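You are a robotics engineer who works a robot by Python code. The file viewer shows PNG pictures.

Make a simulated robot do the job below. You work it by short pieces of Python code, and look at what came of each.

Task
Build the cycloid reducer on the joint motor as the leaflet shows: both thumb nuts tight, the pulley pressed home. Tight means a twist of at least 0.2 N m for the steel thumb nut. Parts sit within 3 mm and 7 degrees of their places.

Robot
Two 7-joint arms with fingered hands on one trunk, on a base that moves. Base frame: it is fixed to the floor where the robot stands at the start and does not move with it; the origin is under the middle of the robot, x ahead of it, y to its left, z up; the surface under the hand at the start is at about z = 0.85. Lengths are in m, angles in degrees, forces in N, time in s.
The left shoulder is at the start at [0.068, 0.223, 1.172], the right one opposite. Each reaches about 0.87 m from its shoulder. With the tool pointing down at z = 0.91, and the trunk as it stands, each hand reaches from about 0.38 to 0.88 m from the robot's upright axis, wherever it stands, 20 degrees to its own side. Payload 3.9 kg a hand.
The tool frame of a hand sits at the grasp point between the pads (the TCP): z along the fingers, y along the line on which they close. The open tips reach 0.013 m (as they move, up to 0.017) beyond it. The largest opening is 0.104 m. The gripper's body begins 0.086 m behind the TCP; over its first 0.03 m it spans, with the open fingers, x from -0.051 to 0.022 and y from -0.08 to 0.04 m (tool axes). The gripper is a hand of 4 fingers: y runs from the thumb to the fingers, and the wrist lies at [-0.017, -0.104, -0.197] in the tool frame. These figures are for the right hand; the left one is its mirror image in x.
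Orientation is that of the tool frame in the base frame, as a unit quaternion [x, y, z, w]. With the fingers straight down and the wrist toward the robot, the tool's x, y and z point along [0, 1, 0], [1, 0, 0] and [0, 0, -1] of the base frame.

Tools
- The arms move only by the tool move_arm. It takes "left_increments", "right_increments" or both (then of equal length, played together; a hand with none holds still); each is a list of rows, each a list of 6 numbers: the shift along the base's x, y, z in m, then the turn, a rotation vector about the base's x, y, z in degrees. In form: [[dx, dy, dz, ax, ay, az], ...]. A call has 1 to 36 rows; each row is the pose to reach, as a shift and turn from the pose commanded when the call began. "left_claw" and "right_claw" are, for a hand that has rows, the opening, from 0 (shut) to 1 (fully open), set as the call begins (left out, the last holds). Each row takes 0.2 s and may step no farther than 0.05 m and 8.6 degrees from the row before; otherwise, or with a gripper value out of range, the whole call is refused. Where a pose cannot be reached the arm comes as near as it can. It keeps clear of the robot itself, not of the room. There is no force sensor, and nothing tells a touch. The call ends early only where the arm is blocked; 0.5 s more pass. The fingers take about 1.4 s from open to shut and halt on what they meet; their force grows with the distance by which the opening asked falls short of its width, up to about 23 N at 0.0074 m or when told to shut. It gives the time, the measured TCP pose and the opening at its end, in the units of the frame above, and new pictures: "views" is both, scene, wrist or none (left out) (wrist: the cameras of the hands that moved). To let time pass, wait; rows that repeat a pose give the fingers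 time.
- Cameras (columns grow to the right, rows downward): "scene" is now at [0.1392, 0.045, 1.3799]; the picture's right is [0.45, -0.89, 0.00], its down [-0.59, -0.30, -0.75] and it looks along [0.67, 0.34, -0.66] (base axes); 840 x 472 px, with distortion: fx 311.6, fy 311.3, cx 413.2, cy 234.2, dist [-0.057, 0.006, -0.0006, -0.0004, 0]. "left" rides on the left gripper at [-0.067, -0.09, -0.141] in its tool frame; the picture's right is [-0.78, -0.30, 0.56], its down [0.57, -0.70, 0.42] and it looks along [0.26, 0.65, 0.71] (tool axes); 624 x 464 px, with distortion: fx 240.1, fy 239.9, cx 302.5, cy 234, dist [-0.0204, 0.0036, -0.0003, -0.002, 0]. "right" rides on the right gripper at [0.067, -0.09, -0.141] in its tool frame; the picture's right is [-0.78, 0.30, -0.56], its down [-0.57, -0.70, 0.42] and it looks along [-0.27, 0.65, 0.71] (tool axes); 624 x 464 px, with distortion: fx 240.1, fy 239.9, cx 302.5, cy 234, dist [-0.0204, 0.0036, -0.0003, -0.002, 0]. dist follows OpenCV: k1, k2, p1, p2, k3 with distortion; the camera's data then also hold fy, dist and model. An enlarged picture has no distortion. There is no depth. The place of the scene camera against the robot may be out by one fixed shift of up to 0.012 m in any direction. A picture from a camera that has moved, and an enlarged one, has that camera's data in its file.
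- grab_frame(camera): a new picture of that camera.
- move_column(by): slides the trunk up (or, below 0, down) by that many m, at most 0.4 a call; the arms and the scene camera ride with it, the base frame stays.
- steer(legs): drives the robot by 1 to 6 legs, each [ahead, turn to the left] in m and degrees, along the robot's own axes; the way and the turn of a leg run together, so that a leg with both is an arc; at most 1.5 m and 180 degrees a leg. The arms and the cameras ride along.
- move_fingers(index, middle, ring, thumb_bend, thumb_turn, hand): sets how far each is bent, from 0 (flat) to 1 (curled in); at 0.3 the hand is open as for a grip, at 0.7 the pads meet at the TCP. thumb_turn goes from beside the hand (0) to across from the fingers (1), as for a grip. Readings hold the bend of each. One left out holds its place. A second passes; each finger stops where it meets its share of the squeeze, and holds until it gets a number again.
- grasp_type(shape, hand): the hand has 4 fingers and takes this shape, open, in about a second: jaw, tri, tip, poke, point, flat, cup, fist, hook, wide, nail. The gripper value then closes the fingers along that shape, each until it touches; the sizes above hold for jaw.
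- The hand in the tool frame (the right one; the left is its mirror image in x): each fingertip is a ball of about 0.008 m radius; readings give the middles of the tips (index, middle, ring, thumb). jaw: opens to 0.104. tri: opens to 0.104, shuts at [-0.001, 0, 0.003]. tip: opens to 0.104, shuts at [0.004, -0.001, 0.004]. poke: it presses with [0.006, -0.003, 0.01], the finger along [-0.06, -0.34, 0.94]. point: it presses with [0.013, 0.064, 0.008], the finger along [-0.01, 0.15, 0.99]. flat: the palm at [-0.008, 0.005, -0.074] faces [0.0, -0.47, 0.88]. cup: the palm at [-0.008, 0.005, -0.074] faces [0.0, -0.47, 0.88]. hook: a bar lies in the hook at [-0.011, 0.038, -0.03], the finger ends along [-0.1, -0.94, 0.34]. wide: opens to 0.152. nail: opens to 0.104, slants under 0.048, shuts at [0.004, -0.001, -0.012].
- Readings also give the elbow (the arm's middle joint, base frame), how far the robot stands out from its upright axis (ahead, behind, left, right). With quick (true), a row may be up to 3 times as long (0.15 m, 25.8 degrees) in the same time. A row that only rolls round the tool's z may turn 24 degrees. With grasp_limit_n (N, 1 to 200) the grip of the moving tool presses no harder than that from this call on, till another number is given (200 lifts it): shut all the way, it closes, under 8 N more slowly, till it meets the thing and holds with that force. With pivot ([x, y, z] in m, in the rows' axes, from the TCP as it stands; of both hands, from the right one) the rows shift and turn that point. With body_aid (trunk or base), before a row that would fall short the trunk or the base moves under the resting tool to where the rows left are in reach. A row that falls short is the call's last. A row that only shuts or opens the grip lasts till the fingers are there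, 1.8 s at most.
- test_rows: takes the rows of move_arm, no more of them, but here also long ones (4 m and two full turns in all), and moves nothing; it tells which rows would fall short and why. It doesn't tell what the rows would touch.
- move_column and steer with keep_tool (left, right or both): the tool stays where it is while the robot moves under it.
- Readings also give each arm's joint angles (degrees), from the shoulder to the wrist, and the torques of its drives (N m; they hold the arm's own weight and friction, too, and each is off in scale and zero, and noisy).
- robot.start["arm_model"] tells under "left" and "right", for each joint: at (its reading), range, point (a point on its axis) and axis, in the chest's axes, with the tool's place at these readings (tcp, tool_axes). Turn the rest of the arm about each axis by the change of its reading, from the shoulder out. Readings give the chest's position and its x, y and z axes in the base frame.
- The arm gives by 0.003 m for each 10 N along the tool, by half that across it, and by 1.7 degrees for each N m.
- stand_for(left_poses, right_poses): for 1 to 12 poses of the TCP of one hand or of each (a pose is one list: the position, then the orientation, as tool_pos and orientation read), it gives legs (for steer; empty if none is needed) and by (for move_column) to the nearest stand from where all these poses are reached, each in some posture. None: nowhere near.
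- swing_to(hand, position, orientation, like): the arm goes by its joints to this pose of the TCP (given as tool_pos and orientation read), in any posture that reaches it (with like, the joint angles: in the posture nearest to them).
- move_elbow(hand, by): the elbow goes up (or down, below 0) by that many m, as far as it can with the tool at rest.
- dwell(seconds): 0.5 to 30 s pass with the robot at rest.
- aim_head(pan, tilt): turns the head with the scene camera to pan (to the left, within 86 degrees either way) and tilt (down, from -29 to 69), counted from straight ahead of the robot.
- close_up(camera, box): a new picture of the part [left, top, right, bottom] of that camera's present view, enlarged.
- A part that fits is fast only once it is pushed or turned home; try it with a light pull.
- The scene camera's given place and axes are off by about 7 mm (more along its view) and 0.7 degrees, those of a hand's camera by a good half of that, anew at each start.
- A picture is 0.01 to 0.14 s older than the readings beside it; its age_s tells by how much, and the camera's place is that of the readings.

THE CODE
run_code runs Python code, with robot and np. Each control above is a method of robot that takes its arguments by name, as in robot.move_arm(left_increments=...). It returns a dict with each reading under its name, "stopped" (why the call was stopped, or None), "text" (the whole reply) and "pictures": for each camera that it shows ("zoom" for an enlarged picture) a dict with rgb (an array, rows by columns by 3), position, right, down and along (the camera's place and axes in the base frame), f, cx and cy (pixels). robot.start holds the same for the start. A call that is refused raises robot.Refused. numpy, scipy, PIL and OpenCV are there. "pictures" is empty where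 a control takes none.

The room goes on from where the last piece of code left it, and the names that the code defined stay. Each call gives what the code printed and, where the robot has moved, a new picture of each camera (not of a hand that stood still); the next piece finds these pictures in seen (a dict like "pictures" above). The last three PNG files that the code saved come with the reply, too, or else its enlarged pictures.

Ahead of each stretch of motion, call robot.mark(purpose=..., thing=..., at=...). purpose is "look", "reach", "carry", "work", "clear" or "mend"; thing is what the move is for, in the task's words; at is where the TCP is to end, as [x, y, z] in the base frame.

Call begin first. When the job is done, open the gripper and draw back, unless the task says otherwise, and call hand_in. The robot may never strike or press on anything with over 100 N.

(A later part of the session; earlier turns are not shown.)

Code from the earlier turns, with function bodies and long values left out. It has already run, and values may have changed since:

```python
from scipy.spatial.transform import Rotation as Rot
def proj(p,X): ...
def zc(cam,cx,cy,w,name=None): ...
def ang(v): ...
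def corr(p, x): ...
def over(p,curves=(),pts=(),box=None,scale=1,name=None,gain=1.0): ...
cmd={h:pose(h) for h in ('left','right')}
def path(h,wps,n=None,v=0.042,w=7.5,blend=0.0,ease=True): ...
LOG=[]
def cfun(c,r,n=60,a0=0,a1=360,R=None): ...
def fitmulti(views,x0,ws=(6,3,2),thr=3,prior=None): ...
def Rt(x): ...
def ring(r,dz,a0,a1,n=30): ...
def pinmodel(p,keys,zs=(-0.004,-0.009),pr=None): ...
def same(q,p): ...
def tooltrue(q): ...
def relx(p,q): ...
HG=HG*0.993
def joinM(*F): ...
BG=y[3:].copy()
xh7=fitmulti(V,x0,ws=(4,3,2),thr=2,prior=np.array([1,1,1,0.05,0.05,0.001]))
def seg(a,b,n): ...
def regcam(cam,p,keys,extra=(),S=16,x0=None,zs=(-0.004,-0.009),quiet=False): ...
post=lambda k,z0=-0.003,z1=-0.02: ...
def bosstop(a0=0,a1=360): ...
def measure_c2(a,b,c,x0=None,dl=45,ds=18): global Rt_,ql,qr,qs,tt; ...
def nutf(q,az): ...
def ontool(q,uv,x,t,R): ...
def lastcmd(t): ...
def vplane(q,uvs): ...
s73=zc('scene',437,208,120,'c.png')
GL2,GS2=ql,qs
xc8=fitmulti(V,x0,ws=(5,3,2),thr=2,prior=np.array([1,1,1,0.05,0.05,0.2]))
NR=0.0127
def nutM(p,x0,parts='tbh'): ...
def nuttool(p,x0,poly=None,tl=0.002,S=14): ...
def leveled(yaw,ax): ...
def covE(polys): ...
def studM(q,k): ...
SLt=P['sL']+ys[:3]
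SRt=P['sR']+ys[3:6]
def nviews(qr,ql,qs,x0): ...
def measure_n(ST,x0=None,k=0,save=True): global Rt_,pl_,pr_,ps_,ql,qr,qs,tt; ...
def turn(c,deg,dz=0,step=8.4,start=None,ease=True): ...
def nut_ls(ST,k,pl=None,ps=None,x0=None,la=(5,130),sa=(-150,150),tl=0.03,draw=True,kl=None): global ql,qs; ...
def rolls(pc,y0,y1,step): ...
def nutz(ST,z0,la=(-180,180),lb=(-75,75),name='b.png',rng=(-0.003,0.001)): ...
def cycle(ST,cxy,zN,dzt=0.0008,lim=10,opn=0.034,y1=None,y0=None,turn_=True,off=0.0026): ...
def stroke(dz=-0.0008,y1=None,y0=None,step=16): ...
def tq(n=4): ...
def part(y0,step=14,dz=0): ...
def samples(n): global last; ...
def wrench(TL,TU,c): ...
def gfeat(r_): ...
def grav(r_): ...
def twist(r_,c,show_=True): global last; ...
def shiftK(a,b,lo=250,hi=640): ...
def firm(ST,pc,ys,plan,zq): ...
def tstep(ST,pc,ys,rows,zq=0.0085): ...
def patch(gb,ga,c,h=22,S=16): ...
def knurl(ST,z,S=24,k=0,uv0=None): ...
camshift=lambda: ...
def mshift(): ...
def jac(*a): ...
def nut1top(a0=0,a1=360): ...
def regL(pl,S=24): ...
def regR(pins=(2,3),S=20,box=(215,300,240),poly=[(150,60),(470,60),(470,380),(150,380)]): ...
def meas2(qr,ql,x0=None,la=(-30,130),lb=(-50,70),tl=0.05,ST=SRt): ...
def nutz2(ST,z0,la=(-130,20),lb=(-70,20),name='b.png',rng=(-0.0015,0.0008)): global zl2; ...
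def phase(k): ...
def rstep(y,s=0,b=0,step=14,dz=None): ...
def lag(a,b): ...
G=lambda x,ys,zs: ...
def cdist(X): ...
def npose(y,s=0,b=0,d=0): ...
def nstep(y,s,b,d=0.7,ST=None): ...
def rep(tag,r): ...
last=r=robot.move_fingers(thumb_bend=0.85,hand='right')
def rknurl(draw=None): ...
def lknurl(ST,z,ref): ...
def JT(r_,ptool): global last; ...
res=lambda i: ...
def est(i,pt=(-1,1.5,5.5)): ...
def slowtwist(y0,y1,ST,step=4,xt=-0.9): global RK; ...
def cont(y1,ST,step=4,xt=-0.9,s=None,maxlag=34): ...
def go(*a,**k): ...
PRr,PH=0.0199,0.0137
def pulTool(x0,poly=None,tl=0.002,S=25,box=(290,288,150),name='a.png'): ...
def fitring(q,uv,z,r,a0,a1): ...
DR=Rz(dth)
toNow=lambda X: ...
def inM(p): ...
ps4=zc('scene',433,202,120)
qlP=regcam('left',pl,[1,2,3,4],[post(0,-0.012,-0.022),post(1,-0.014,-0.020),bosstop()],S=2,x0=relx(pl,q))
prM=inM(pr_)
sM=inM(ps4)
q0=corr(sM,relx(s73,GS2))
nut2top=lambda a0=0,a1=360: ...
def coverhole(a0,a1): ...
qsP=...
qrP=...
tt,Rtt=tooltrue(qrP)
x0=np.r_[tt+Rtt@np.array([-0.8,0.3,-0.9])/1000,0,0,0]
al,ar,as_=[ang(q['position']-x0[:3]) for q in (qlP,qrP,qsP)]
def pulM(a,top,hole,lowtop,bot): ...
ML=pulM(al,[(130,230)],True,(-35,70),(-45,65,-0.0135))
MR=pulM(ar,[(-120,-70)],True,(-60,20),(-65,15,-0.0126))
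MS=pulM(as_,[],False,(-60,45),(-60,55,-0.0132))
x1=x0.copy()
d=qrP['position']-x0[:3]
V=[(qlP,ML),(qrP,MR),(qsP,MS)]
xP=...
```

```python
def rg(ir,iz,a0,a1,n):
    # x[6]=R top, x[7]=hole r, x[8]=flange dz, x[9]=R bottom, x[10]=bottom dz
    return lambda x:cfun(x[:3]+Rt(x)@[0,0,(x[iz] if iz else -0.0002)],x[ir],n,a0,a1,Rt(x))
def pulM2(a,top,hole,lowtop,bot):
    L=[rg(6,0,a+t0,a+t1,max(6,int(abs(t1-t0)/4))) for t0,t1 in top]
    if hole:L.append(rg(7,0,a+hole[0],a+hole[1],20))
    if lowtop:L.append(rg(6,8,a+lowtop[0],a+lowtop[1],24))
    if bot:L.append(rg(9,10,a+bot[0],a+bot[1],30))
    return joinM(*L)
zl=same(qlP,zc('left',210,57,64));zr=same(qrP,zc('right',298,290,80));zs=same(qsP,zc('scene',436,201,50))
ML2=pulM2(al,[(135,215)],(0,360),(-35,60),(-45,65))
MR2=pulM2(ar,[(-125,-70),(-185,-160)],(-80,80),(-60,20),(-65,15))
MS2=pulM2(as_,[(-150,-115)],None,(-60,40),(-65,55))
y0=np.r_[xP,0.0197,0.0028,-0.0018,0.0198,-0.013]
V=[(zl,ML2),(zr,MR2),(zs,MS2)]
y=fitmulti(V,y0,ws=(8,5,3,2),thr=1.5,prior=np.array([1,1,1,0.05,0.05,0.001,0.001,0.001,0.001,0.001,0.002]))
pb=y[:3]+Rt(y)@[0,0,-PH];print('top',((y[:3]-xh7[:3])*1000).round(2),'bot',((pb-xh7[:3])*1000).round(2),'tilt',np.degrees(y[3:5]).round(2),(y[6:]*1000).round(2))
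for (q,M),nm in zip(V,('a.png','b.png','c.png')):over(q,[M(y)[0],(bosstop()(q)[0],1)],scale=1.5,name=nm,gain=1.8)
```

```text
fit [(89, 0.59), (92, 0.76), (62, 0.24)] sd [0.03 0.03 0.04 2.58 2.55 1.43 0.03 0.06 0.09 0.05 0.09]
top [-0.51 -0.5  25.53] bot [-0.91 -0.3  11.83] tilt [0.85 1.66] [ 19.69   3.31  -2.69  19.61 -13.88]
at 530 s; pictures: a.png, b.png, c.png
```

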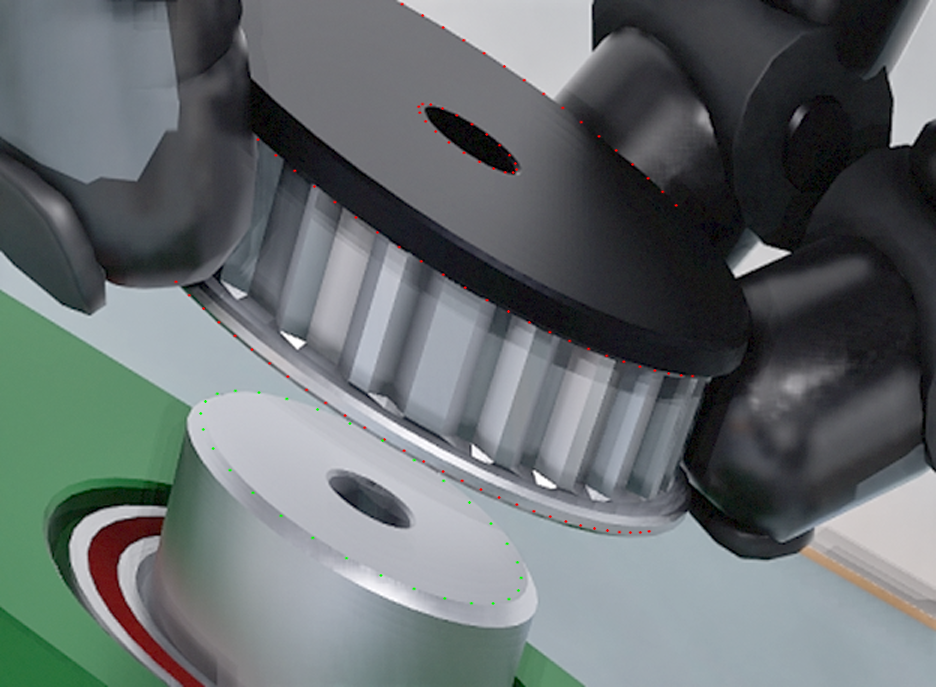

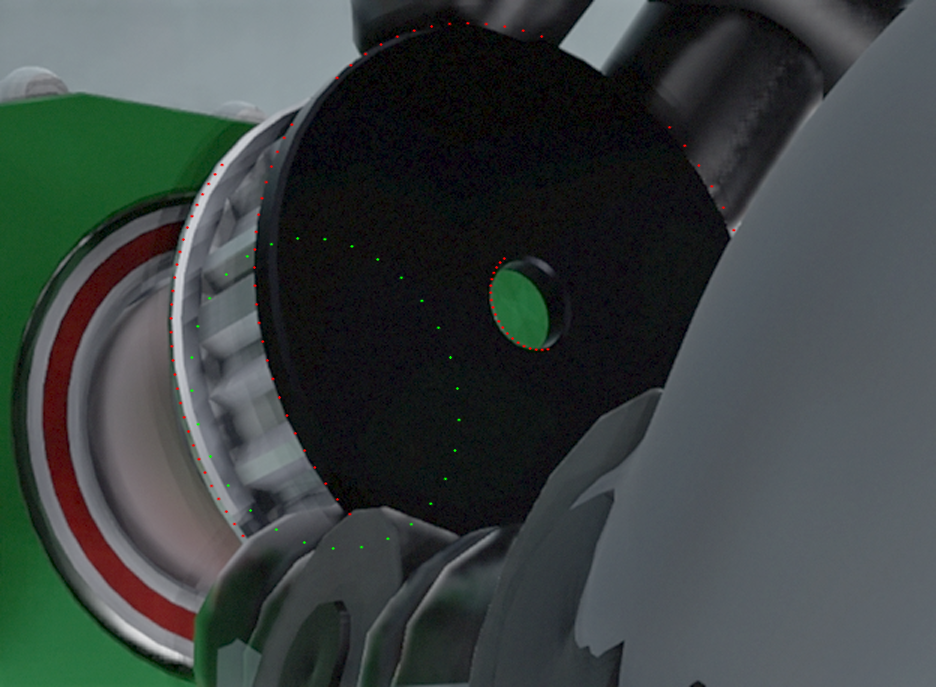

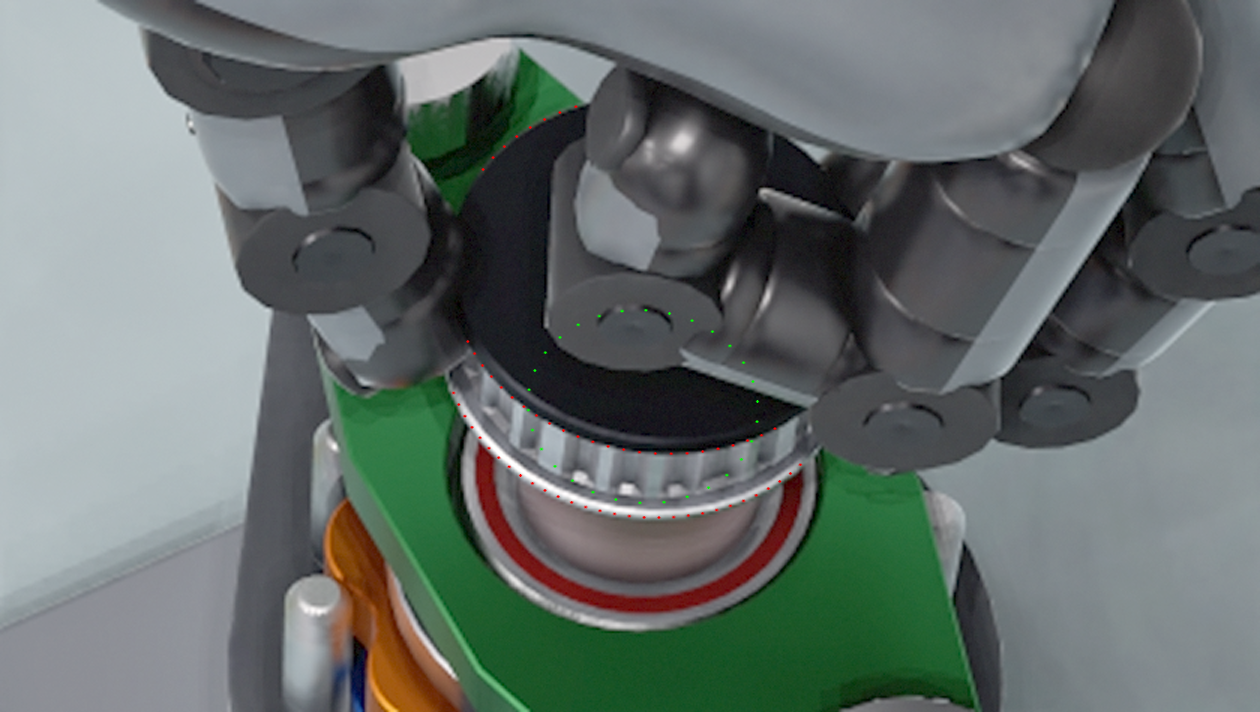

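```python
p,R=cmd['right'];pbc=p+np.array([0,0,-0.0108])
Q=Rot.from_rotvec(DR@np.radians([-1.1,-1.3,0])).as_matrix()
p1=pbc+Q@(p-pbc)+DR@np.array([0.0008,0.0001,0])+[0,0,-0.009];R1=Q@R
robot.mark(purpose='carry',thing='pulley',at=[float(v) for v in p1+[0,0,-0.012]])
go(path('right',[(p1,R1)],n=4),grasp_limit_n=9)
def measP(y0,S=6,lbox=(200,72,160)):
    global qlP,qrP,qsP
    pl=zc('left',*lbox);qlP=regcam('left',pl,[1,2,3,4],[post(0,-0.012,-0.022),post(1,-0.014,-0.020)],S=S,x0=relx(pl,qlP),quiet=True)
    pr=inM(zc('right',270,300,260));qrP=regcam('right',pr,[2,3],[nut1top()],S=14,zs=(-0.003,-0.007),quiet=True)
    ps=inM(zc('scene',433,202,120));qsP=regcam('scene',ps,[2,3,4],[nut2top()],S=S,x0=relx(s73,GS2),quiet=True)
    u=proj(dict(qlP,f=240.1,cx=302.5,cy=234),y0[:3]-[0,0,0.009])
    zl=same(qlP,zc('left',u[0],u[1],70));zr=same(qrP,zc('right',298,290,80));zs=same(qsP,zc('scene',436,203,50))
    V=[(zl,ML2),(zr,MR2),(zs,MS2)]
    y=fitmulti(V,y0,ws=(10,7,5,3,2),thr=1.5,prior=np.array([1,1,1,0.05,0.05,0.001]+[1e-5]*5))
    pb=y[:3]+Rt(y)@[0,0,-PH];print('top',((y[:3]-xh7[:3])*1000).round(2),'bot',((pb-xh7[:3])*1000).round(2),'tilt',np.degrees(y[3:5]).round(2))
    for (q,M),nm in zip(V,('a.png','b.png','c.png')):over(q,[M(y)[0],(bosstop()(q)[0],1)],scale=1.5 if nm!='c.png' else 1.1,name=nm,gain=1.8)
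    return y
y0=y.copy();y0[:3]=xh7[:3]+[0,0,0.0163];y0[3:5]=0;y0[6:]=[0.0197,0.0031,-0.0025,0.0196,-0.0138]
y1=measP(y0)
```

```text
right t=530.8 [0.4361 0.5021 0.9884] yaw -39.9 err mm [-1.8 -0.2 -2.5] deg [0.2 0.2 0.1] w 0.0302 elbow [0.5818, 0.3622, 1.3275] H 1.3435
  q [66.2, 63.0, -86.4, 104.5, -103.4, 104.9, -4.9] tq [12.31, 5.87, 6.73, -0.59, 0.57, 0.81, 0.1]
  tips [[0.0091, 0.0214, 0.0042], [-0.0116, 0.0212, 0.0038], [-0.0297, -0.0042, -0.0642], [0.0004, -0.0252, 0.003]] [0.6, 0.6, 1.0, 0.57, 1.0]
fit [(93, 0.53), (93, 0.84), (62, 0.26)] sd [0.03 0.02 0.02 1.97 1.52 1.43 0.03 0.05 0.01 0.04 0.02]
top [-0.98 -1.16 16.39] bot [-1.1  -1.16  2.69] tilt [0.01 0.51]
at 531 s; pictures: scene, right, a.png, b.png, c.png
```

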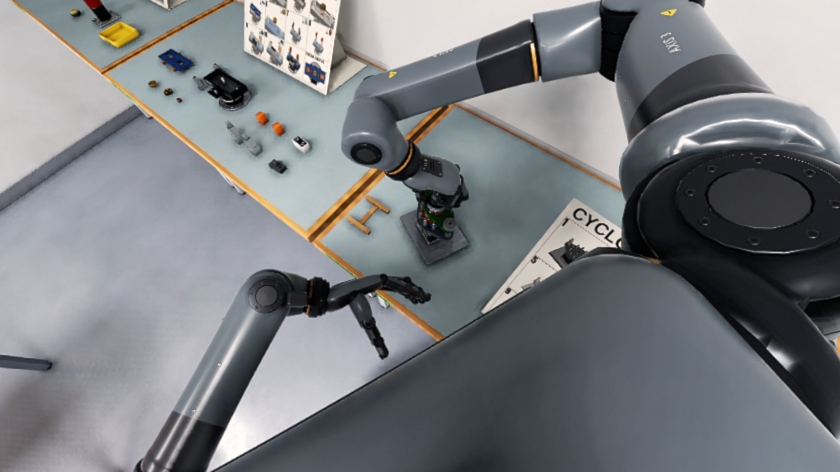

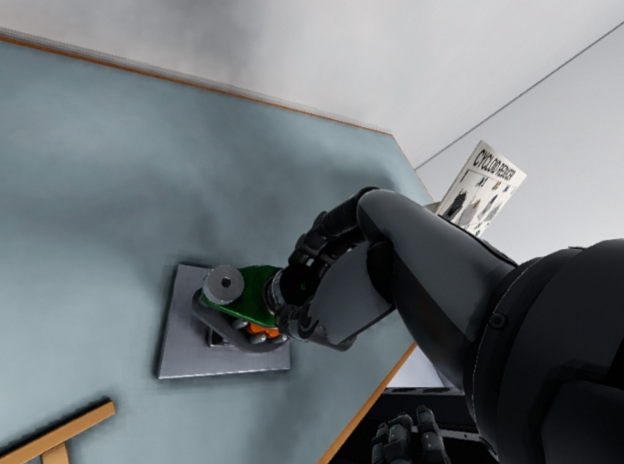

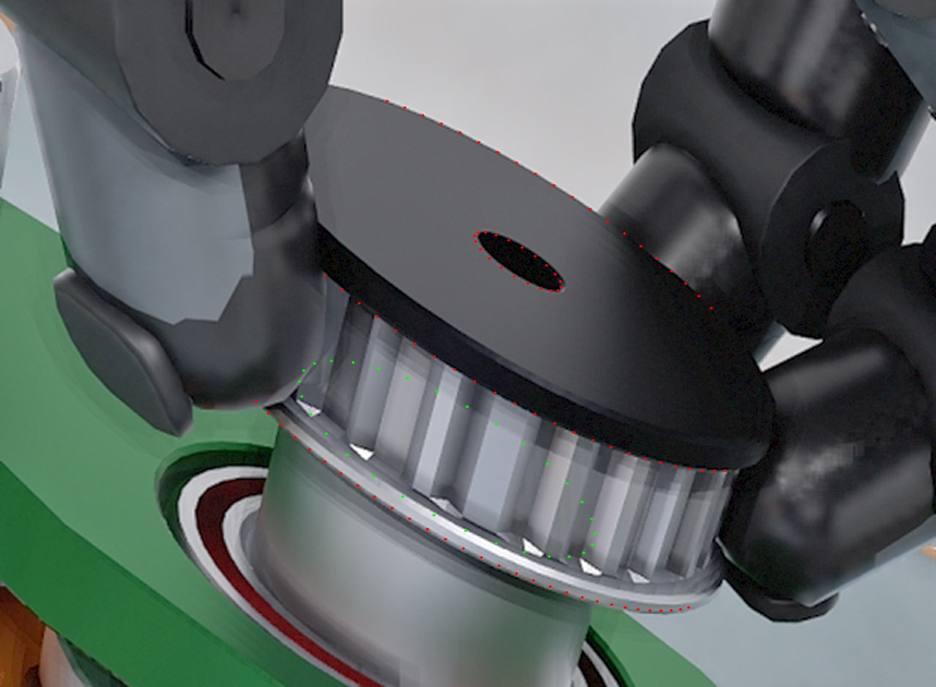

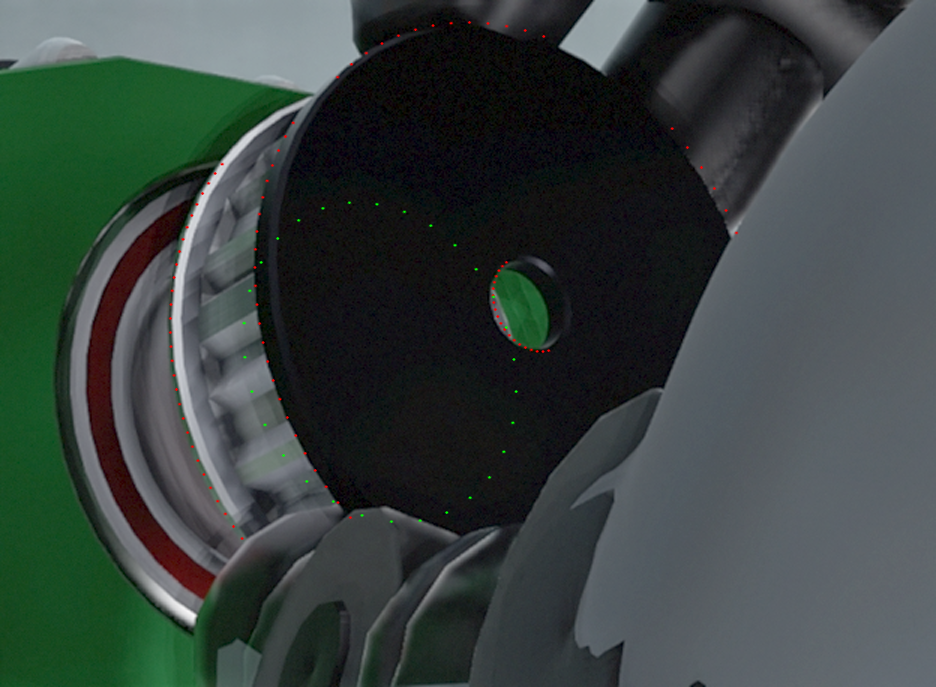

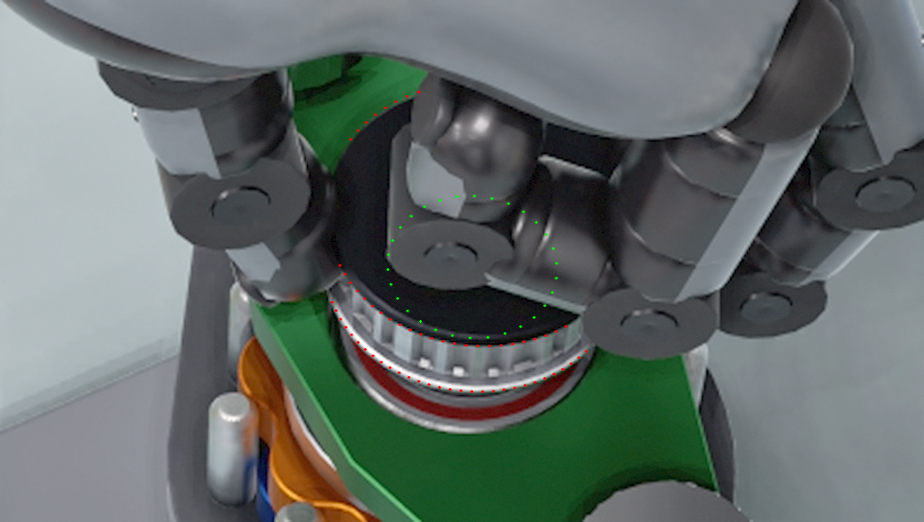

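```python
p,R=cmd['right']
p1=p+DR@np.array([0.0011,0.00115,0])+[0,0,-0.0013]
go(path('right',[(p1,R)],n=2),grasp_limit_n=9)
y0=y1.copy();y0[:3]=xh7[:3]+[0,0,0.0151]
y1=measP(y0)
w0=twist(last,toNow(xh7[:3]))
```

```text
right t=531.5 [0.437  0.5051 0.9854] yaw -39.9 err mm [-2.1  1.7 -4.2] deg [0.2 0.2 0.1] w 0.0302 elbow [0.5788, 0.3664, 1.3265] H 1.3435
  q [66.2, 62.7, -86.4, 103.8, -103.6, 104.7, -5.3] tq [12.47, 5.8, 7.44, 0.14, 0.66, 0.81, 0.06]
  tips [[0.0091, 0.0214, 0.0042], [-0.0116, 0.0212, 0.0038], [-0.0297, -0.0042, -0.0642], [0.0004, -0.0252, 0.003]] [0.6, 0.6, 1.0, 0.57, 1.0]
fit [(94, 0.56), (91, 0.47), (62, 0.3)] sd [0.04 0.02 0.03 2.07 1.76 1.43 0.02 0.02 0.06 0.04 0.01]
top [-0.27  1.62 14.25] bot [-0.39  1.54  0.55] tilt [-0.35  0.51]
F [-0.5  0.7  0.7] M [ 0.   -0.    0.08] sd 0.06 res [ 0.2  0.1 -0.2 -0.1  0.1 -0.  -0. ]
at 532 s; pictures: scene, a.png, b.png, c.png
```

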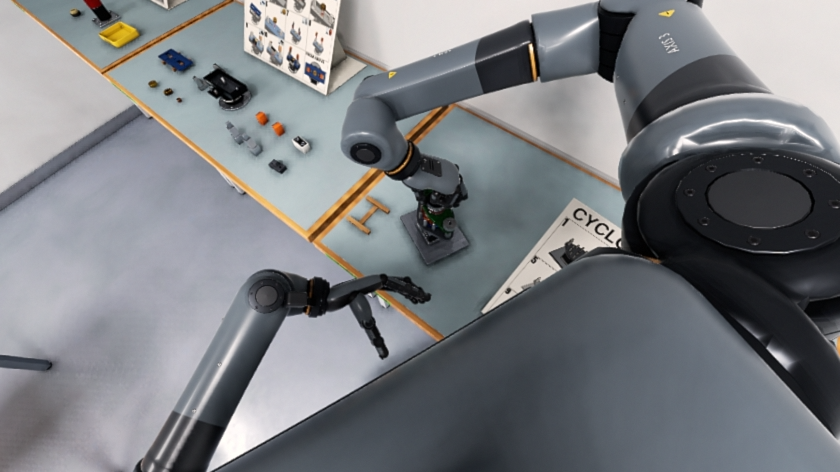

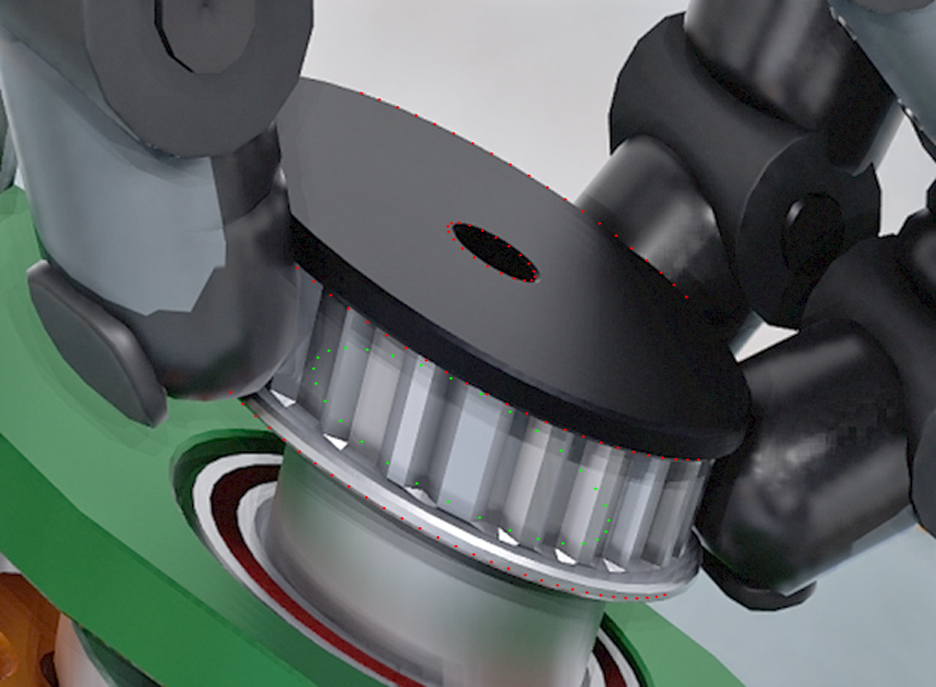

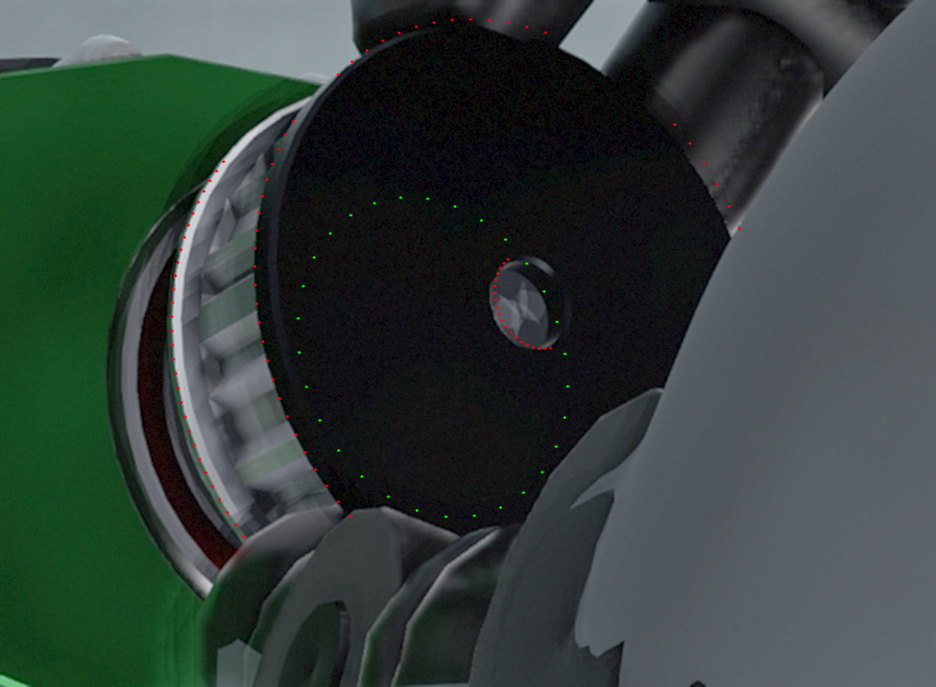

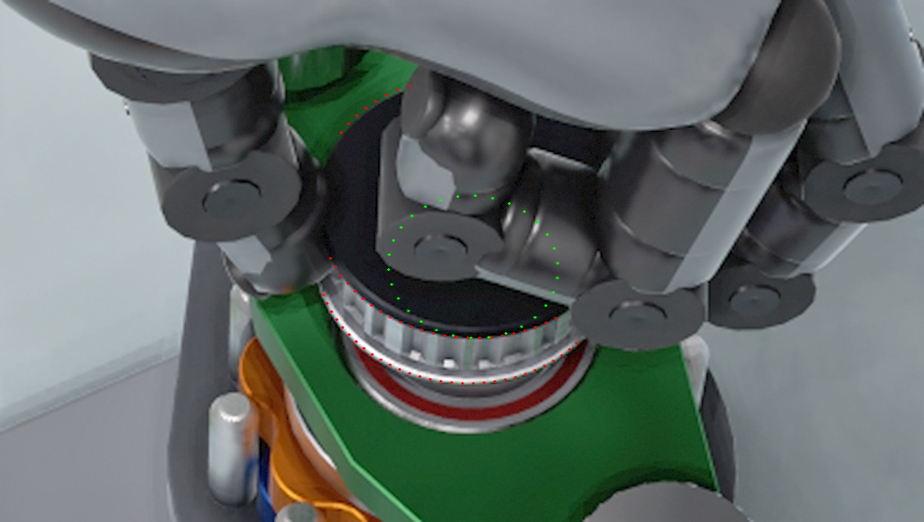

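```python
print(len(LOG),type(LOG[-1]),len(LOG[-1]),[type(a) for a in LOG[-1]])
for L in LOG[-25:]:
    r=L[0];c=L[1]
    try:
        print(round(r['time'],1) if 'time' in r else '', (np.array(c[0])*1000).round(1), ((np.array(r['right_tool_pos'])-c[0])*1000).round(1), np.round(r['right_joint angles'],1) if 'right_joint angles' in r else '')
    except Exception as e: print(e, list(r.keys()) if hasattr(r,'keys') else r);break
```

```text
263 <class 'tuple'> 2 [<class 'dict'>, <class 'dict'>]
0 ['stopped', 'text', 'time', 'left_tool_pos', 'left_orientation', 'left_grip_width', 'left_shape', 'left_bend', 'left_fingertips', 'left_joint angles', 'left_joint torques', 'left_elbow', 'right_tool_pos', 'right_orientation', 'right_grip_width', 'right_shape', 'right_bend', 'right_fingertips', 'right_joint angles', 'right_joint torques', 'right_elbow', "right joints allow a turn about the tool's z of", 'trunk travel left (down, up)', 'robot x, y, heading', 'stands out', 'chest position', 'chest axes', 'head pan, tilt', 'pictures']
at 532 s; pictures: none, as the robot has not moved
```

```python
np.set_printoptions(suppress=True,linewidth=200)
prev=None;rows=[]
for i,(r,c) in enumerate(LOG):
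    cp=c['right'][0];e=(np.array(r['right_tool_pos'])-cp)*1000;q=np.array(r['right_joint angles'])
    if prev is not None:
        d=(cp-prev[0])*1000
        if 0.1<np.linalg.norm(d)<25 and np.linalg.norm(cp[:2]-[0.437,0.502])<0.07 and np.abs(q-prev[2]).max()<8:
            print(i,'d',d.round(1),'e',e.round(1),'de',(e-prev[1]).round(1),'dq',(q-prev[2]).round(1))
    prev=(cp,e,q)
```

```text
[ 0.  0. 14.] e [ 0.1  0.7 -1.8] de [-0.1 -1.1 -3.5] dq [0.1 1.4 0.6 1.9 0.5 0.4 1.1]
16 d [  0.4  -0.3 -11.5] e [-1.4  1.1  0.4] de [-0.6 -0.4  0.4] dq [-0.2 -1.2 -0.6 -1.8 -0.5 -0.8 -0.9]
17 d [0.5 0.9 1. ] e [-0.9  1.6 -0.1] de [ 0.5  0.5 -0.5] dq [ 0.1 -0.1  0.  -0.1  0.   0.2 -0.1]
26 d [  2.6   0.7 -12.5] e [ 0.   0.4 -2. ] de [ 2.  -0.  -0.3] dq [-0.3 -1.2 -0.5 -2.7 -0.1 -1.  -1.2]
27 d [-0.9 -0.4 -2.2] e [-1.3  2.   0.5] de [-1.3  1.6  2.5] dq [ 0.  -0.2 -0.1 -0.1  0.   0.1  0.1]
28 d [ 0.  -0.6 -2. ] e [ 1.3  2.  -1. ] de [ 2.6  0.  -1.5] dq [-0.2 -0.2 -0.1 -0.4 -0.3 -0.3  0. ]
29 d [-0.5 -0.2 20. ] e [ 1.1  1.8 -2.1] de [-0.2 -0.2 -1.1] dq [ 1.1  1.9  0.9  2.8  1.7  1.5 -0.1]
45 d [ -1.4   0.2 -12.2] e [-0.3  1.8 -0.1] de [ 0.2 -0.1  0.3] dq [-0.3 -1.3 -0.8 -2.  -0.5 -1.5 -1.3]
46 d [ 0.4  0.5 -4. ] e [ 0.3  1.1 -0.6] de [ 0.6 -0.7 -0.5] dq [-0.1  0.3 -0.6 -0.1 -1.3 -1.5 -0.7]
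47 d [-0.1  0.9 -0.4] e [-1.2  1.   0.5] de [-1.5 -0.1  1.1] dq [ 0.  -0.2  0.1 -0.2  0.1  0.  -0.1]
48 d [ 0.  0. 16.] e [-0.7 -1.3 -0. ] de [ 0.5 -2.3 -0.5] dq [ 0.9  2.2  0.7  2.6  2.   0.8 -0.7]
55 d [ 2.8 -0.1 -7.2] e [-1.   2.3  0.8] de [ 1.8  1.5 -0.4] dq [-0.5 -0.2 -0.4 -1.3 -0.5 -1.1 -0.5]
56 d [-1.2 -0.9 -0.8] e [-0.9  0.3 -1.4] de [ 0.1 -2.  -2.2] dq [ 0.   0.1 -0.2  0.3 -0.3 -0.1 -0.1]
63 d [-1.2  1.  -5.9] e [-1.   1.6  0.5] de [-1.1  0.4  2.4] dq [ 1.  -1.8 -1.2 -2.2  0.3  0.7 -3.8]
64 d [ 0.8 -0.3 -7.5] e [-2.2  1.7 -1.4] de [-1.2  0.1 -1.9] dq [-0.4 -0.8 -0.3 -1.3 -0.4 -0.6  0.3]
65 d [ 0.  -0.2 -7.5] e [-1.4  2.4  0.7] de [0.8 0.7 2.1] dq [-0.5 -0.8 -0.2 -1.3 -0.2 -0.3  0.7]
73 d [-0.7  0.7 -9.5] e [-0.3  1.7  0.3] de [-0.6  0.7 -1.5] dq [-0.4 -1.4 -0.5 -1.8 -0.8 -0.7  0.2]
74 d [ 0.7 -1.1 -5. ] e [-1.   2.2 -0.3] de [-0.7  0.5 -0.6] dq [-0.3 -0.4 -0.4 -0.7 -0.5 -0.6  0. ]
75 d [  0.3  -0.3 -13.3] e [ 0.1  1.5 -1.8] de [ 1.1 -0.7 -1.5] dq [-0.7 -1.1 -0.8 -1.9 -1.2 -1.4  0.3]
82 d [ 2.  -0.2 -1.3] e [-2.3  2.8 -2.5] de [ 1.3  0.2 -1. ] dq [-0.1  0.5 -0.1 -0.2 -0.1 -0.6 -1.3]
83 d [-0.3 -0.7 -6.2] e [-2.5  1.5 -1.7] de [-0.2 -1.3  0.8] dq [-0.6 -0.4 -0.3 -0.3 -0.6 -0.5  0.5]
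84 d [ 0.4  0.6 -9. ] e [-2.4  2.6 -1.5] de [0.1 1.1 0.2] dq [-0.7 -1.  -0.2 -1.5 -0.5 -0.6 -0.1]
85 d [ 0.   0.  -1.1] e [-2.6  2.5 -0.7] de [-0.2 -0.1  0.8] dq [ 0.  -0.1  0.   0.  -0.1  0.   0.1]
95 d [-0.2  0.6 -8.8] e [-1.9  0.3  0.2] de [0.1 0.1 2.2] dq [-0.7 -0.9 -0.2 -1.1 -0.5 -0.5  0.1]
97 d [0. 0. 3.] e [-1.8  1.5 -4. ] de [ 0.8 -0.1 -2.8] dq [0.  0.1 0.1 0.  0.  0.2 0. ]
99 d [ 0.   0.4 -0.9] e [-2.1  1.1 -2.4] de [ 0.3 -0.1 -0.4] dq [-0.4 -0.2  0.2 -0.3 -0.3  0.1  0.5]
123 d [0.2 0.9 0. ] e [-1.8  2.  -2.9] de [ 0.2  0.5 -0.7] dq [ 0.1 -0.2  0.  -0.4  0.1  0.1  0.1]
134 d [-1.1  0.9  0. ] e [ 4.   0.9 -2.8] de [-0.1 -2.   0. ] dq [-1.3 -0.2  1.4 -2.3  3.5 -0.1  5.3]
135 d [-0.4  1.2  0. ] e [ 2.  -0.9 -2.2] de [-2.  -1.7  0.6] dq [-1.3  0.1  1.4 -2.   3.6 -0.4  4.8]
145 d [-7.1  4.1  0. ] e [ 5.4 -1.3 -2.5] de [ 5.6 -2.5 -0.4] dq [ 0.  -1.4  0.3 -1.8  0.7  0.9  1.2]
146 d [-5.8  1.   0. ] e [ 7.5 -0.6 -1.1] de [2.1 0.7 1.4] dq [-0.9 -1.2  1.5 -3.1  3.4  1.3  5.4]
147 d [-2.   0.5  0. ] e [6.6 0.1 0.8] de [-0.9  0.7  1.9] dq [-1.2 -0.8  1.8 -3.6  4.1  0.9  6.7]
148 d [ 7.4 -3.4  0. ] e [ 3.6  2.  -0.6] de [-2.9  1.9 -1.4] dq [-1.2  1.1  0.8 -0.9  1.9 -0.8  2.5]
155 d [ 1.2 -2.1 -8.4] e [-1.5  3.5 -2.8] de [-1.3  0.2  2. ] dq [-0.7 -0.2 -0.5 -0.2 -0.8 -0.7  0.2]
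156 d [ 0.1  0.3 -3.9] e [-2.4  1.9 -1.1] de [-0.9 -1.6  1.7] dq [-0.2 -0.3 -0.1 -0.4 -0.3 -0.3  0. ]
158 d [0.  0.  3.4] e [-1.8  2.7 -3.7] de [-0.2  0.4 -1.8] dq [0.1 0.1 0.1 0.2 0.  0.2 0. ]
175 d [ 0.2  0.9 -1. ] e [-1.7  2.6 -2.2] de [0.6 0.7 0.9] dq [-0.3 -0.3  0.1 -0.3 -0.2  0.2  0.5]
191 d [-1.2 -0.1 -1.4] e [-1.5  1.6 -2.8] de [-0.9 -0.5 -0.4] dq [ 0.  -0.6  0.  -0.3  0.   0.2  0.3]
207 d [ 0.9 -0.  -1.7] e [-1.1  2.  -2.4] de [ 0.9 -1.  -0.7] dq [-2.7  3.9  2.4  0.9  2.5 -5.6  4. ]
208 d [-2.4  3.2  0. ] e [ 1.2  0.4 -3.4] de [ 2.3 -1.6 -1. ] dq [-1.  -0.2  1.3 -2.2  3.4 -0.5  5.1]
209 d [-1.2  2.9  0. ] e [ 2.  -2.9 -2.1] de [ 0.8 -3.4  1.3] dq [-1.  -0.1  1.1 -2.   3.1 -0.6  4.8]
210 d [0.  0.3 0. ] e [ 3.5 -2.2 -2.6] de [ 1.5  0.7 -0.5] dq [-1.4  0.7  1.2 -1.4  3.2 -1.5  5.4]
211 d [0.6 1.4 0. ] e [ 3.  -3.7 -2.2] de [-0.5 -1.5  0.4] dq [-1.3  0.7  1.1 -1.3  3.  -1.7  4.9]
212 d [ 3.4 -8.   1.1] e [-1.5  0.5 -1. ] de [-4.5  4.2  1.2] dq [ 0.3  0.9 -0.4  2.4 -2.3  0.5 -3.7]
217 d [0. 0. 2.] e [-1.9  2.  -3.7] de [-0.4  1.1 -1.9] dq [0.  0.1 0.1 0.2 0.1 0.  0.1]
218 d [0. 0. 2.] e [-1.8  2.4 -4.7] de [ 0.1  0.4 -1. ] dq [0.  0.  0.  0.1 0.  0.1 0.1]
219 d [0.  0.  1.8] e [-2.   3.  -4.9] de [-0.2  0.6 -0.2] dq [0.1 0.  0.1 0.  0.1 0.2 0.1]
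221 d [ 1.1 -0.   0.1] e [-1.7  2.6 -3.2] de [ 1.3  0.1 -1.2] dq [ 0.   0.1  0.  -0.2  0.   0.1 -0.3]
222 d [2.3 7.8 0. ] e [-4.9 -4.2 -1.7] de [-3.2 -6.7  1.5] dq [ 0.2 -0.7  0.  -1.2  0.3  0.6 -0.6]
223 d [1.1 3.9 0. ] e [-5.7 -6.5 -2.6] de [-0.8 -2.3 -0.9] dq [ 0.2 -0.5 -0.1 -0.8  0.2  0.5 -0.4]
224 d [ -3.1 -10.7   0. ] e [-1.8  1.4 -2.5] de [3.9 7.8 0.1] dq [-0.5  1.1  0.2  1.8 -0.5 -0.9  0.8]
225 d [ 3.4 11.7  0. ] e [-5.3 -7.7 -3. ] de [-3.5 -9.1 -0.5] dq [ 0.5 -1.3 -0.1 -2.1  0.4  1.  -0.9]
226 d [-2.8 -9.8  0. ] e [-2.5  0.2 -1.4] de [2.8 8.  1.6] dq [-0.4  1.2  0.2  2.  -0.4 -0.9  1. ]
228 d [-0.  -0.   0.4] e [-1.4  2.7 -2.7] de [0.3 0.1 0. ] dq [ 0.1  0.1  0.   0.   0.1  0.2 -0.2]
229 d [ 4.6 10.1  0. ] e [-5.5 -4.3 -2.1] de [-4.1 -7.   0.6] dq [-0.7  0.   0.5 -1.7  2.2 -1.1  3.1]
230 d [0.1 0.3 0. ] e [-5.3 -4.9 -2.5] de [ 0.2 -0.6 -0.4] dq [-1.8  1.6  1.   0.1  2.6 -3.4  4.2]
231 d [0.6 0.1 0. ] e [-4.6 -6.5 -2. ] de [ 0.7 -1.6  0.5] dq [-1.8  2.   0.9  0.7  2.4 -3.8  4.9]
232 d [ 1.7 -1.3  0. ] e [-4.3 -4.2 -1.1] de [0.4 2.3 0.9] dq [-2.1  2.2  0.9  0.8  2.5 -4.1  4.2]
233 d [ 1.3 -1.1  0. ] e [-5.8 -5.2 -1.2] de [-1.6 -1.1 -0.1] dq [-2.   2.3  0.7  1.2  2.1 -4.4  4.1]
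234 d [ 1.1 -1.3  0. ] e [-6.1 -5.9 -1.2] de [-0.3 -0.7  0. ] dq [-2.2  2.5  0.6  1.8  2.1 -5.   4.9]
235 d [-6.8 -5.1  0. ] e [-1.1 -2.3 -0.9] de [5.  3.6 0.3] dq [ 2.1 -0.5 -2.1  0.4 -1.   0.7 -1.5]
237 d [-0.4 -0.4 -0.7] e [-1.1  2.6 -2.3] de [-0.3  0.8 -0.9] dq [-0.1 -0.1  0.   0.1  0.  -0.2  0.2]
238 d [-0.4  0.   0. ] e [-0.4  2.6 -2.4] de [ 0.7 -0.  -0.1] dq [-0.7  0.4  0.5 -0.5  1.4 -0.9  2.1]
239 d [-0.1  0.   0. ] e [-0.2  2.4 -2.4] de [ 0.2 -0.2  0. ] dq [-0.8  0.8  0.6  0.   1.4 -1.4  2.6]
240 d [-0.2  0.1  0. ] e [-0.2  1.9 -3.4] de [ 0.  -0.5 -1. ] dq [-0.9  0.8  0.5 -0.2  1.4 -1.3  1.9]
241 d [-0.4  0.2  0. ] e [-1.6  1.3 -2.8] de [-1.4 -0.6  0.6] dq [-0.8  0.7  0.6 -0.2  1.5 -1.4  2.3]
243 d [ 1.3 -0.7  0. ] e [-2.1  2.5 -3.1] de [ 0.2 -0.8 -1.1] dq [-1.1  1.1  0.6  0.1  1.5 -1.8  2.1]
244 d [ 0.8 -0.6  0. ] e [-2.3  2.  -1.6] de [-0.2 -0.4  1.5] dq [-1.1  1.2  0.6  0.4  1.5 -1.9  1.9]
245 d [ 0.1 -0.2  0. ] e [-1.9  1.9 -1.8] de [ 0.3 -0.1 -0.2] dq [-1.1  0.9  0.6  0.   1.6 -1.9  2. ]
246 d [-0.5  0.4  0. ] e [-0.4  1.5 -2. ] de [ 1.5 -0.4 -0.2] dq [-1.   1.2  0.5  0.6  1.1 -2.1  2.2]
247 d [-1.9  2.   0. ] e [ 1.7 -0.7 -1.9] de [ 2.1 -2.2  0.1] dq [-1.2  1.1  0.6  0.4  1.8 -2.5  3.2]
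248 d [-1.1  1.8  0. ] e [ 2.6 -2.1 -2. ] de [ 0.9 -1.5 -0.1] dq [-1.1  0.9  0.5  0.2  1.4 -2.3  2.8]
249 d [0.4 0.1 0. ] e [ 2.1 -2.7 -2.3] de [-0.6 -0.5 -0.3] dq [-1.5  1.3  0.5  0.5  1.9 -2.6  2.3]
250 d [0.4 0.1 0. ] e [ 1.5 -3.  -2.1] de [-0.6 -0.3  0.2] dq [-1.5  1.7  0.6  1.2  1.4 -3.3  2.6]
251 d [0.4 0.1 0. ] e [-0.  -1.6 -2.5] de [-1.5  1.3 -0.4] dq [-1.5  1.4  0.5  1.   1.6 -3.3  2.6]
252 d [0.4 0.  0. ] e [-0.5 -1.4 -2.4] de [-0.5  0.3  0.1] dq [-1.3  1.3  0.5  0.7  1.6 -3.   2.2]
253 d [0.4 0.  0. ] e [-1.9 -2.  -2. ] de [-1.4 -0.6  0.4] dq [ 1.5  2.8 -2.7  2.   3.1 -4.2  2.2]
254 d [ 0.4 -0.   0. ] e [-2.5  2.5 -2.9] de [-0.6  4.5 -0.9] dq [-1.3  1.4  0.3  1.1  1.2 -3.7  2.6]
261 d [ 0.6  0.3 -9. ] e [-1.8 -0.2 -2.5] de [-1.  -0.9 -0.2] dq [-0.4 -2.  -0.8 -1.9 -0.6  0.6  0.2]
262 d [ 1.1  1.1 -1.3] e [-2.1  1.7 -4.2] de [-0.2  1.9 -1.7] dq [ 0.  -0.3  0.  -0.7 -0.2 -0.2 -0.4]
at 532 s; pictures: none, as the robot has not moved
```

```python
p,R=cmd['right']
p1=p+DR@np.array([0.0003,-0.0013,0])+[0,0,0]
go(path('right',[(p1,R)],n=2),grasp_limit_n=9,quiet=True)
y0=y1.copy();y0[:2]=xh7[:2]+[0,0.0003]
y1=measP(y0)
w0=twist(last,toNow(xh7[:3]))
```

```text
fit [(94, 0.45), (92, 0.68), (62, 0.3)] sd [0.03 0.02 0.02 1.85 1.39 1.43 0.02 0.01 0.02 0.01 0.02]
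top [ 0.95 -0.17 14.83] bot [ 0.81 -0.21  1.13] tilt [-0.15  0.57]
F [-0.1  0.2 -0.2] M [ 0.01 -0.01  0.05] sd 0.06 res [-0.8 -0.4  0.9 -1.5  0.2  0.2 -0.2]
at 532 s; pictures: scene, a.png, b.png, c.png
```

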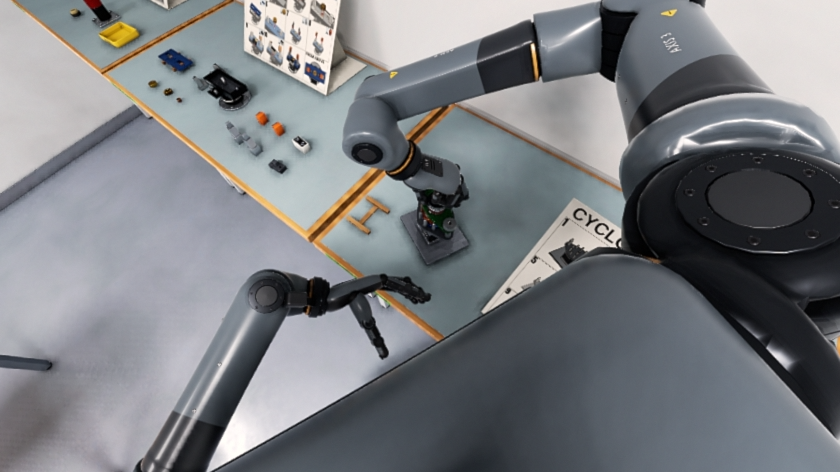

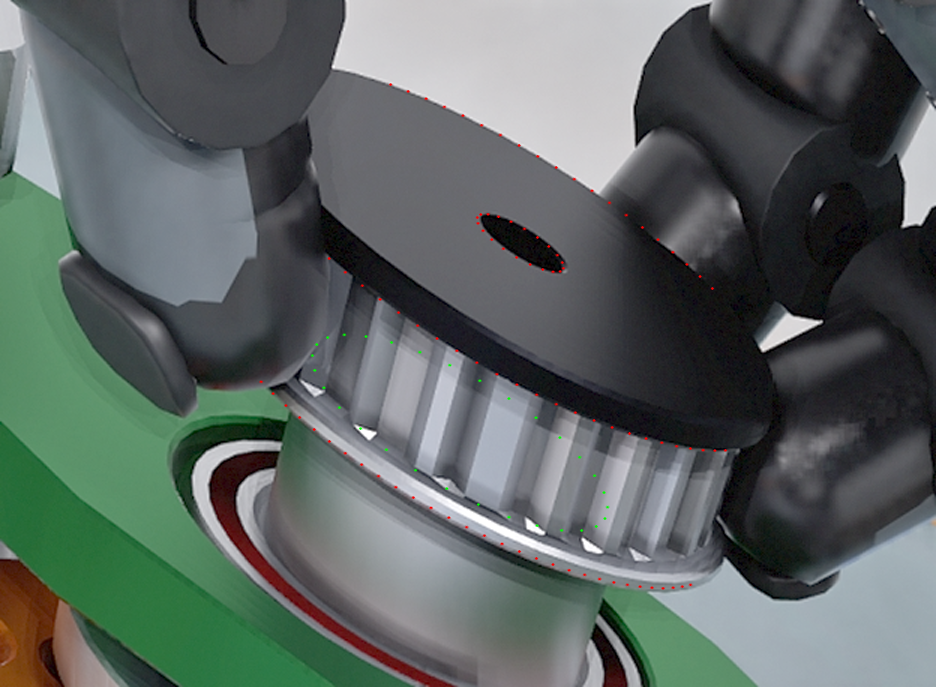

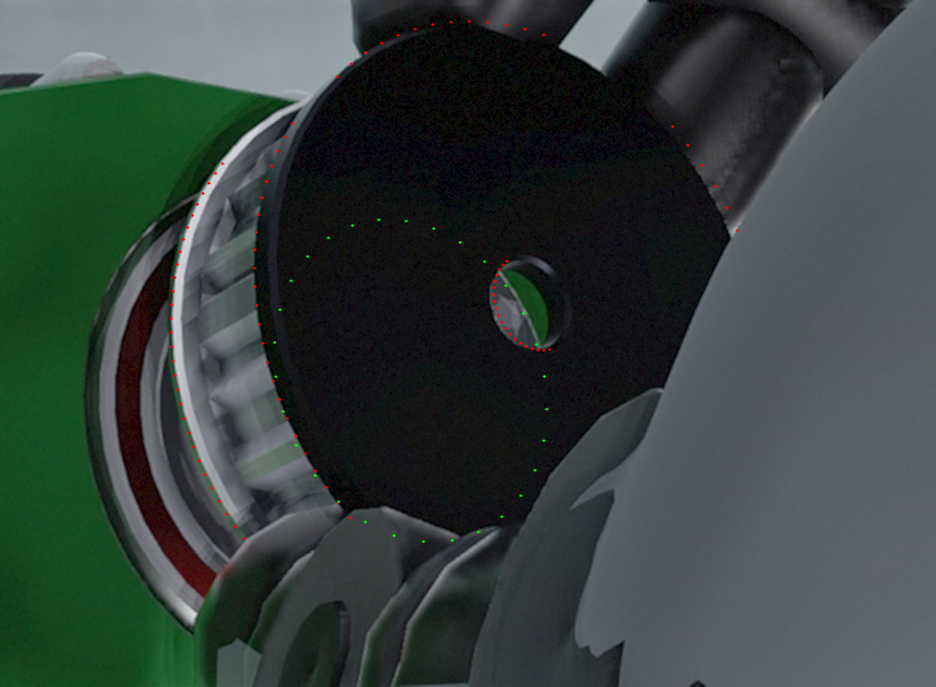

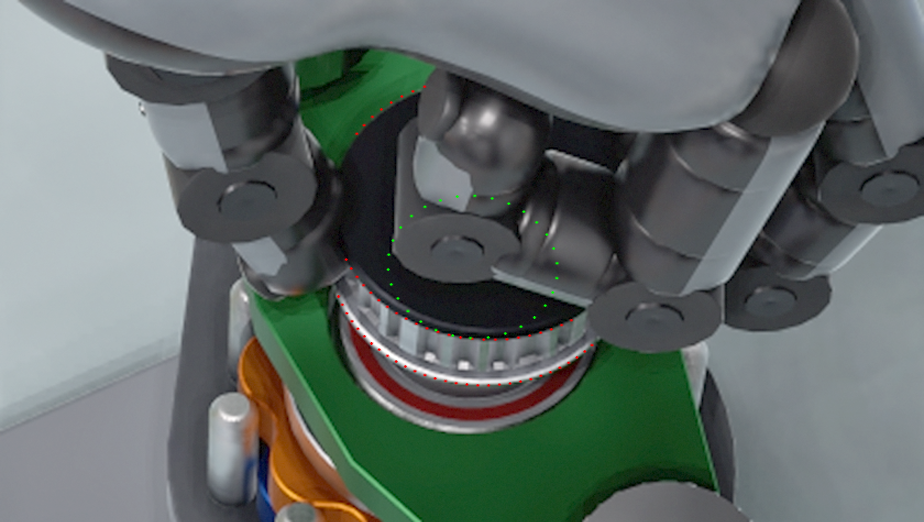

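```python
p,R=cmd['right']
p1=p+np.array([-0.0003,0,-0.0055])
go(path('right',[(p1,R)],n=5),grasp_limit_n=9)
y0=y1.copy();y0[:3]=xh7[:3]+[0,0,0.0100]
w0=twist(last,toNow(xh7[:3]))
y1=measP(y0)
```

```text
right t=533.5 [0.4368 0.5039 0.9808] yaw -39.8 err mm [-2.2  1.9 -3.3] deg [0.1 0.2 0.2] w 0.0302 elbow [0.5829, 0.3639, 1.3222] H 1.3434
  q [65.7, 62.5, -86.7, 103.6, -104.1, 104.2, -5.2] tq [12.19, 5.83, 6.91, 0.1, 0.6, 0.84, 0.13]
  tips [[0.0091, 0.0214, 0.0042], [-0.0116, 0.0212, 0.0038], [-0.0297, -0.0042, -0.0642], [0.0004, -0.0252, 0.003]] [0.6, 0.6, 1.0, 0.57, 1.0]
F [-0.1  0.4 -0.1] M [ 0.   -0.01  0.01] sd 0.06 res [-0.1  0.5  0.1 -0.3  0.2 -0.1 -0.1]
fit [(94, 0.43), (91, 0.23), (62, 0.2)] sd [0.03 0.02 0.02 2.08 1.74 1.43 0.03 0.01 0.02 0.04 0.06]
top [ 0.48 -0.15  8.9 ] bot [ 0.31 -0.15 -4.8 ] tilt [-0.02  0.71]
at 534 s; pictures: scene, right, a.png, b.png, c.png
```

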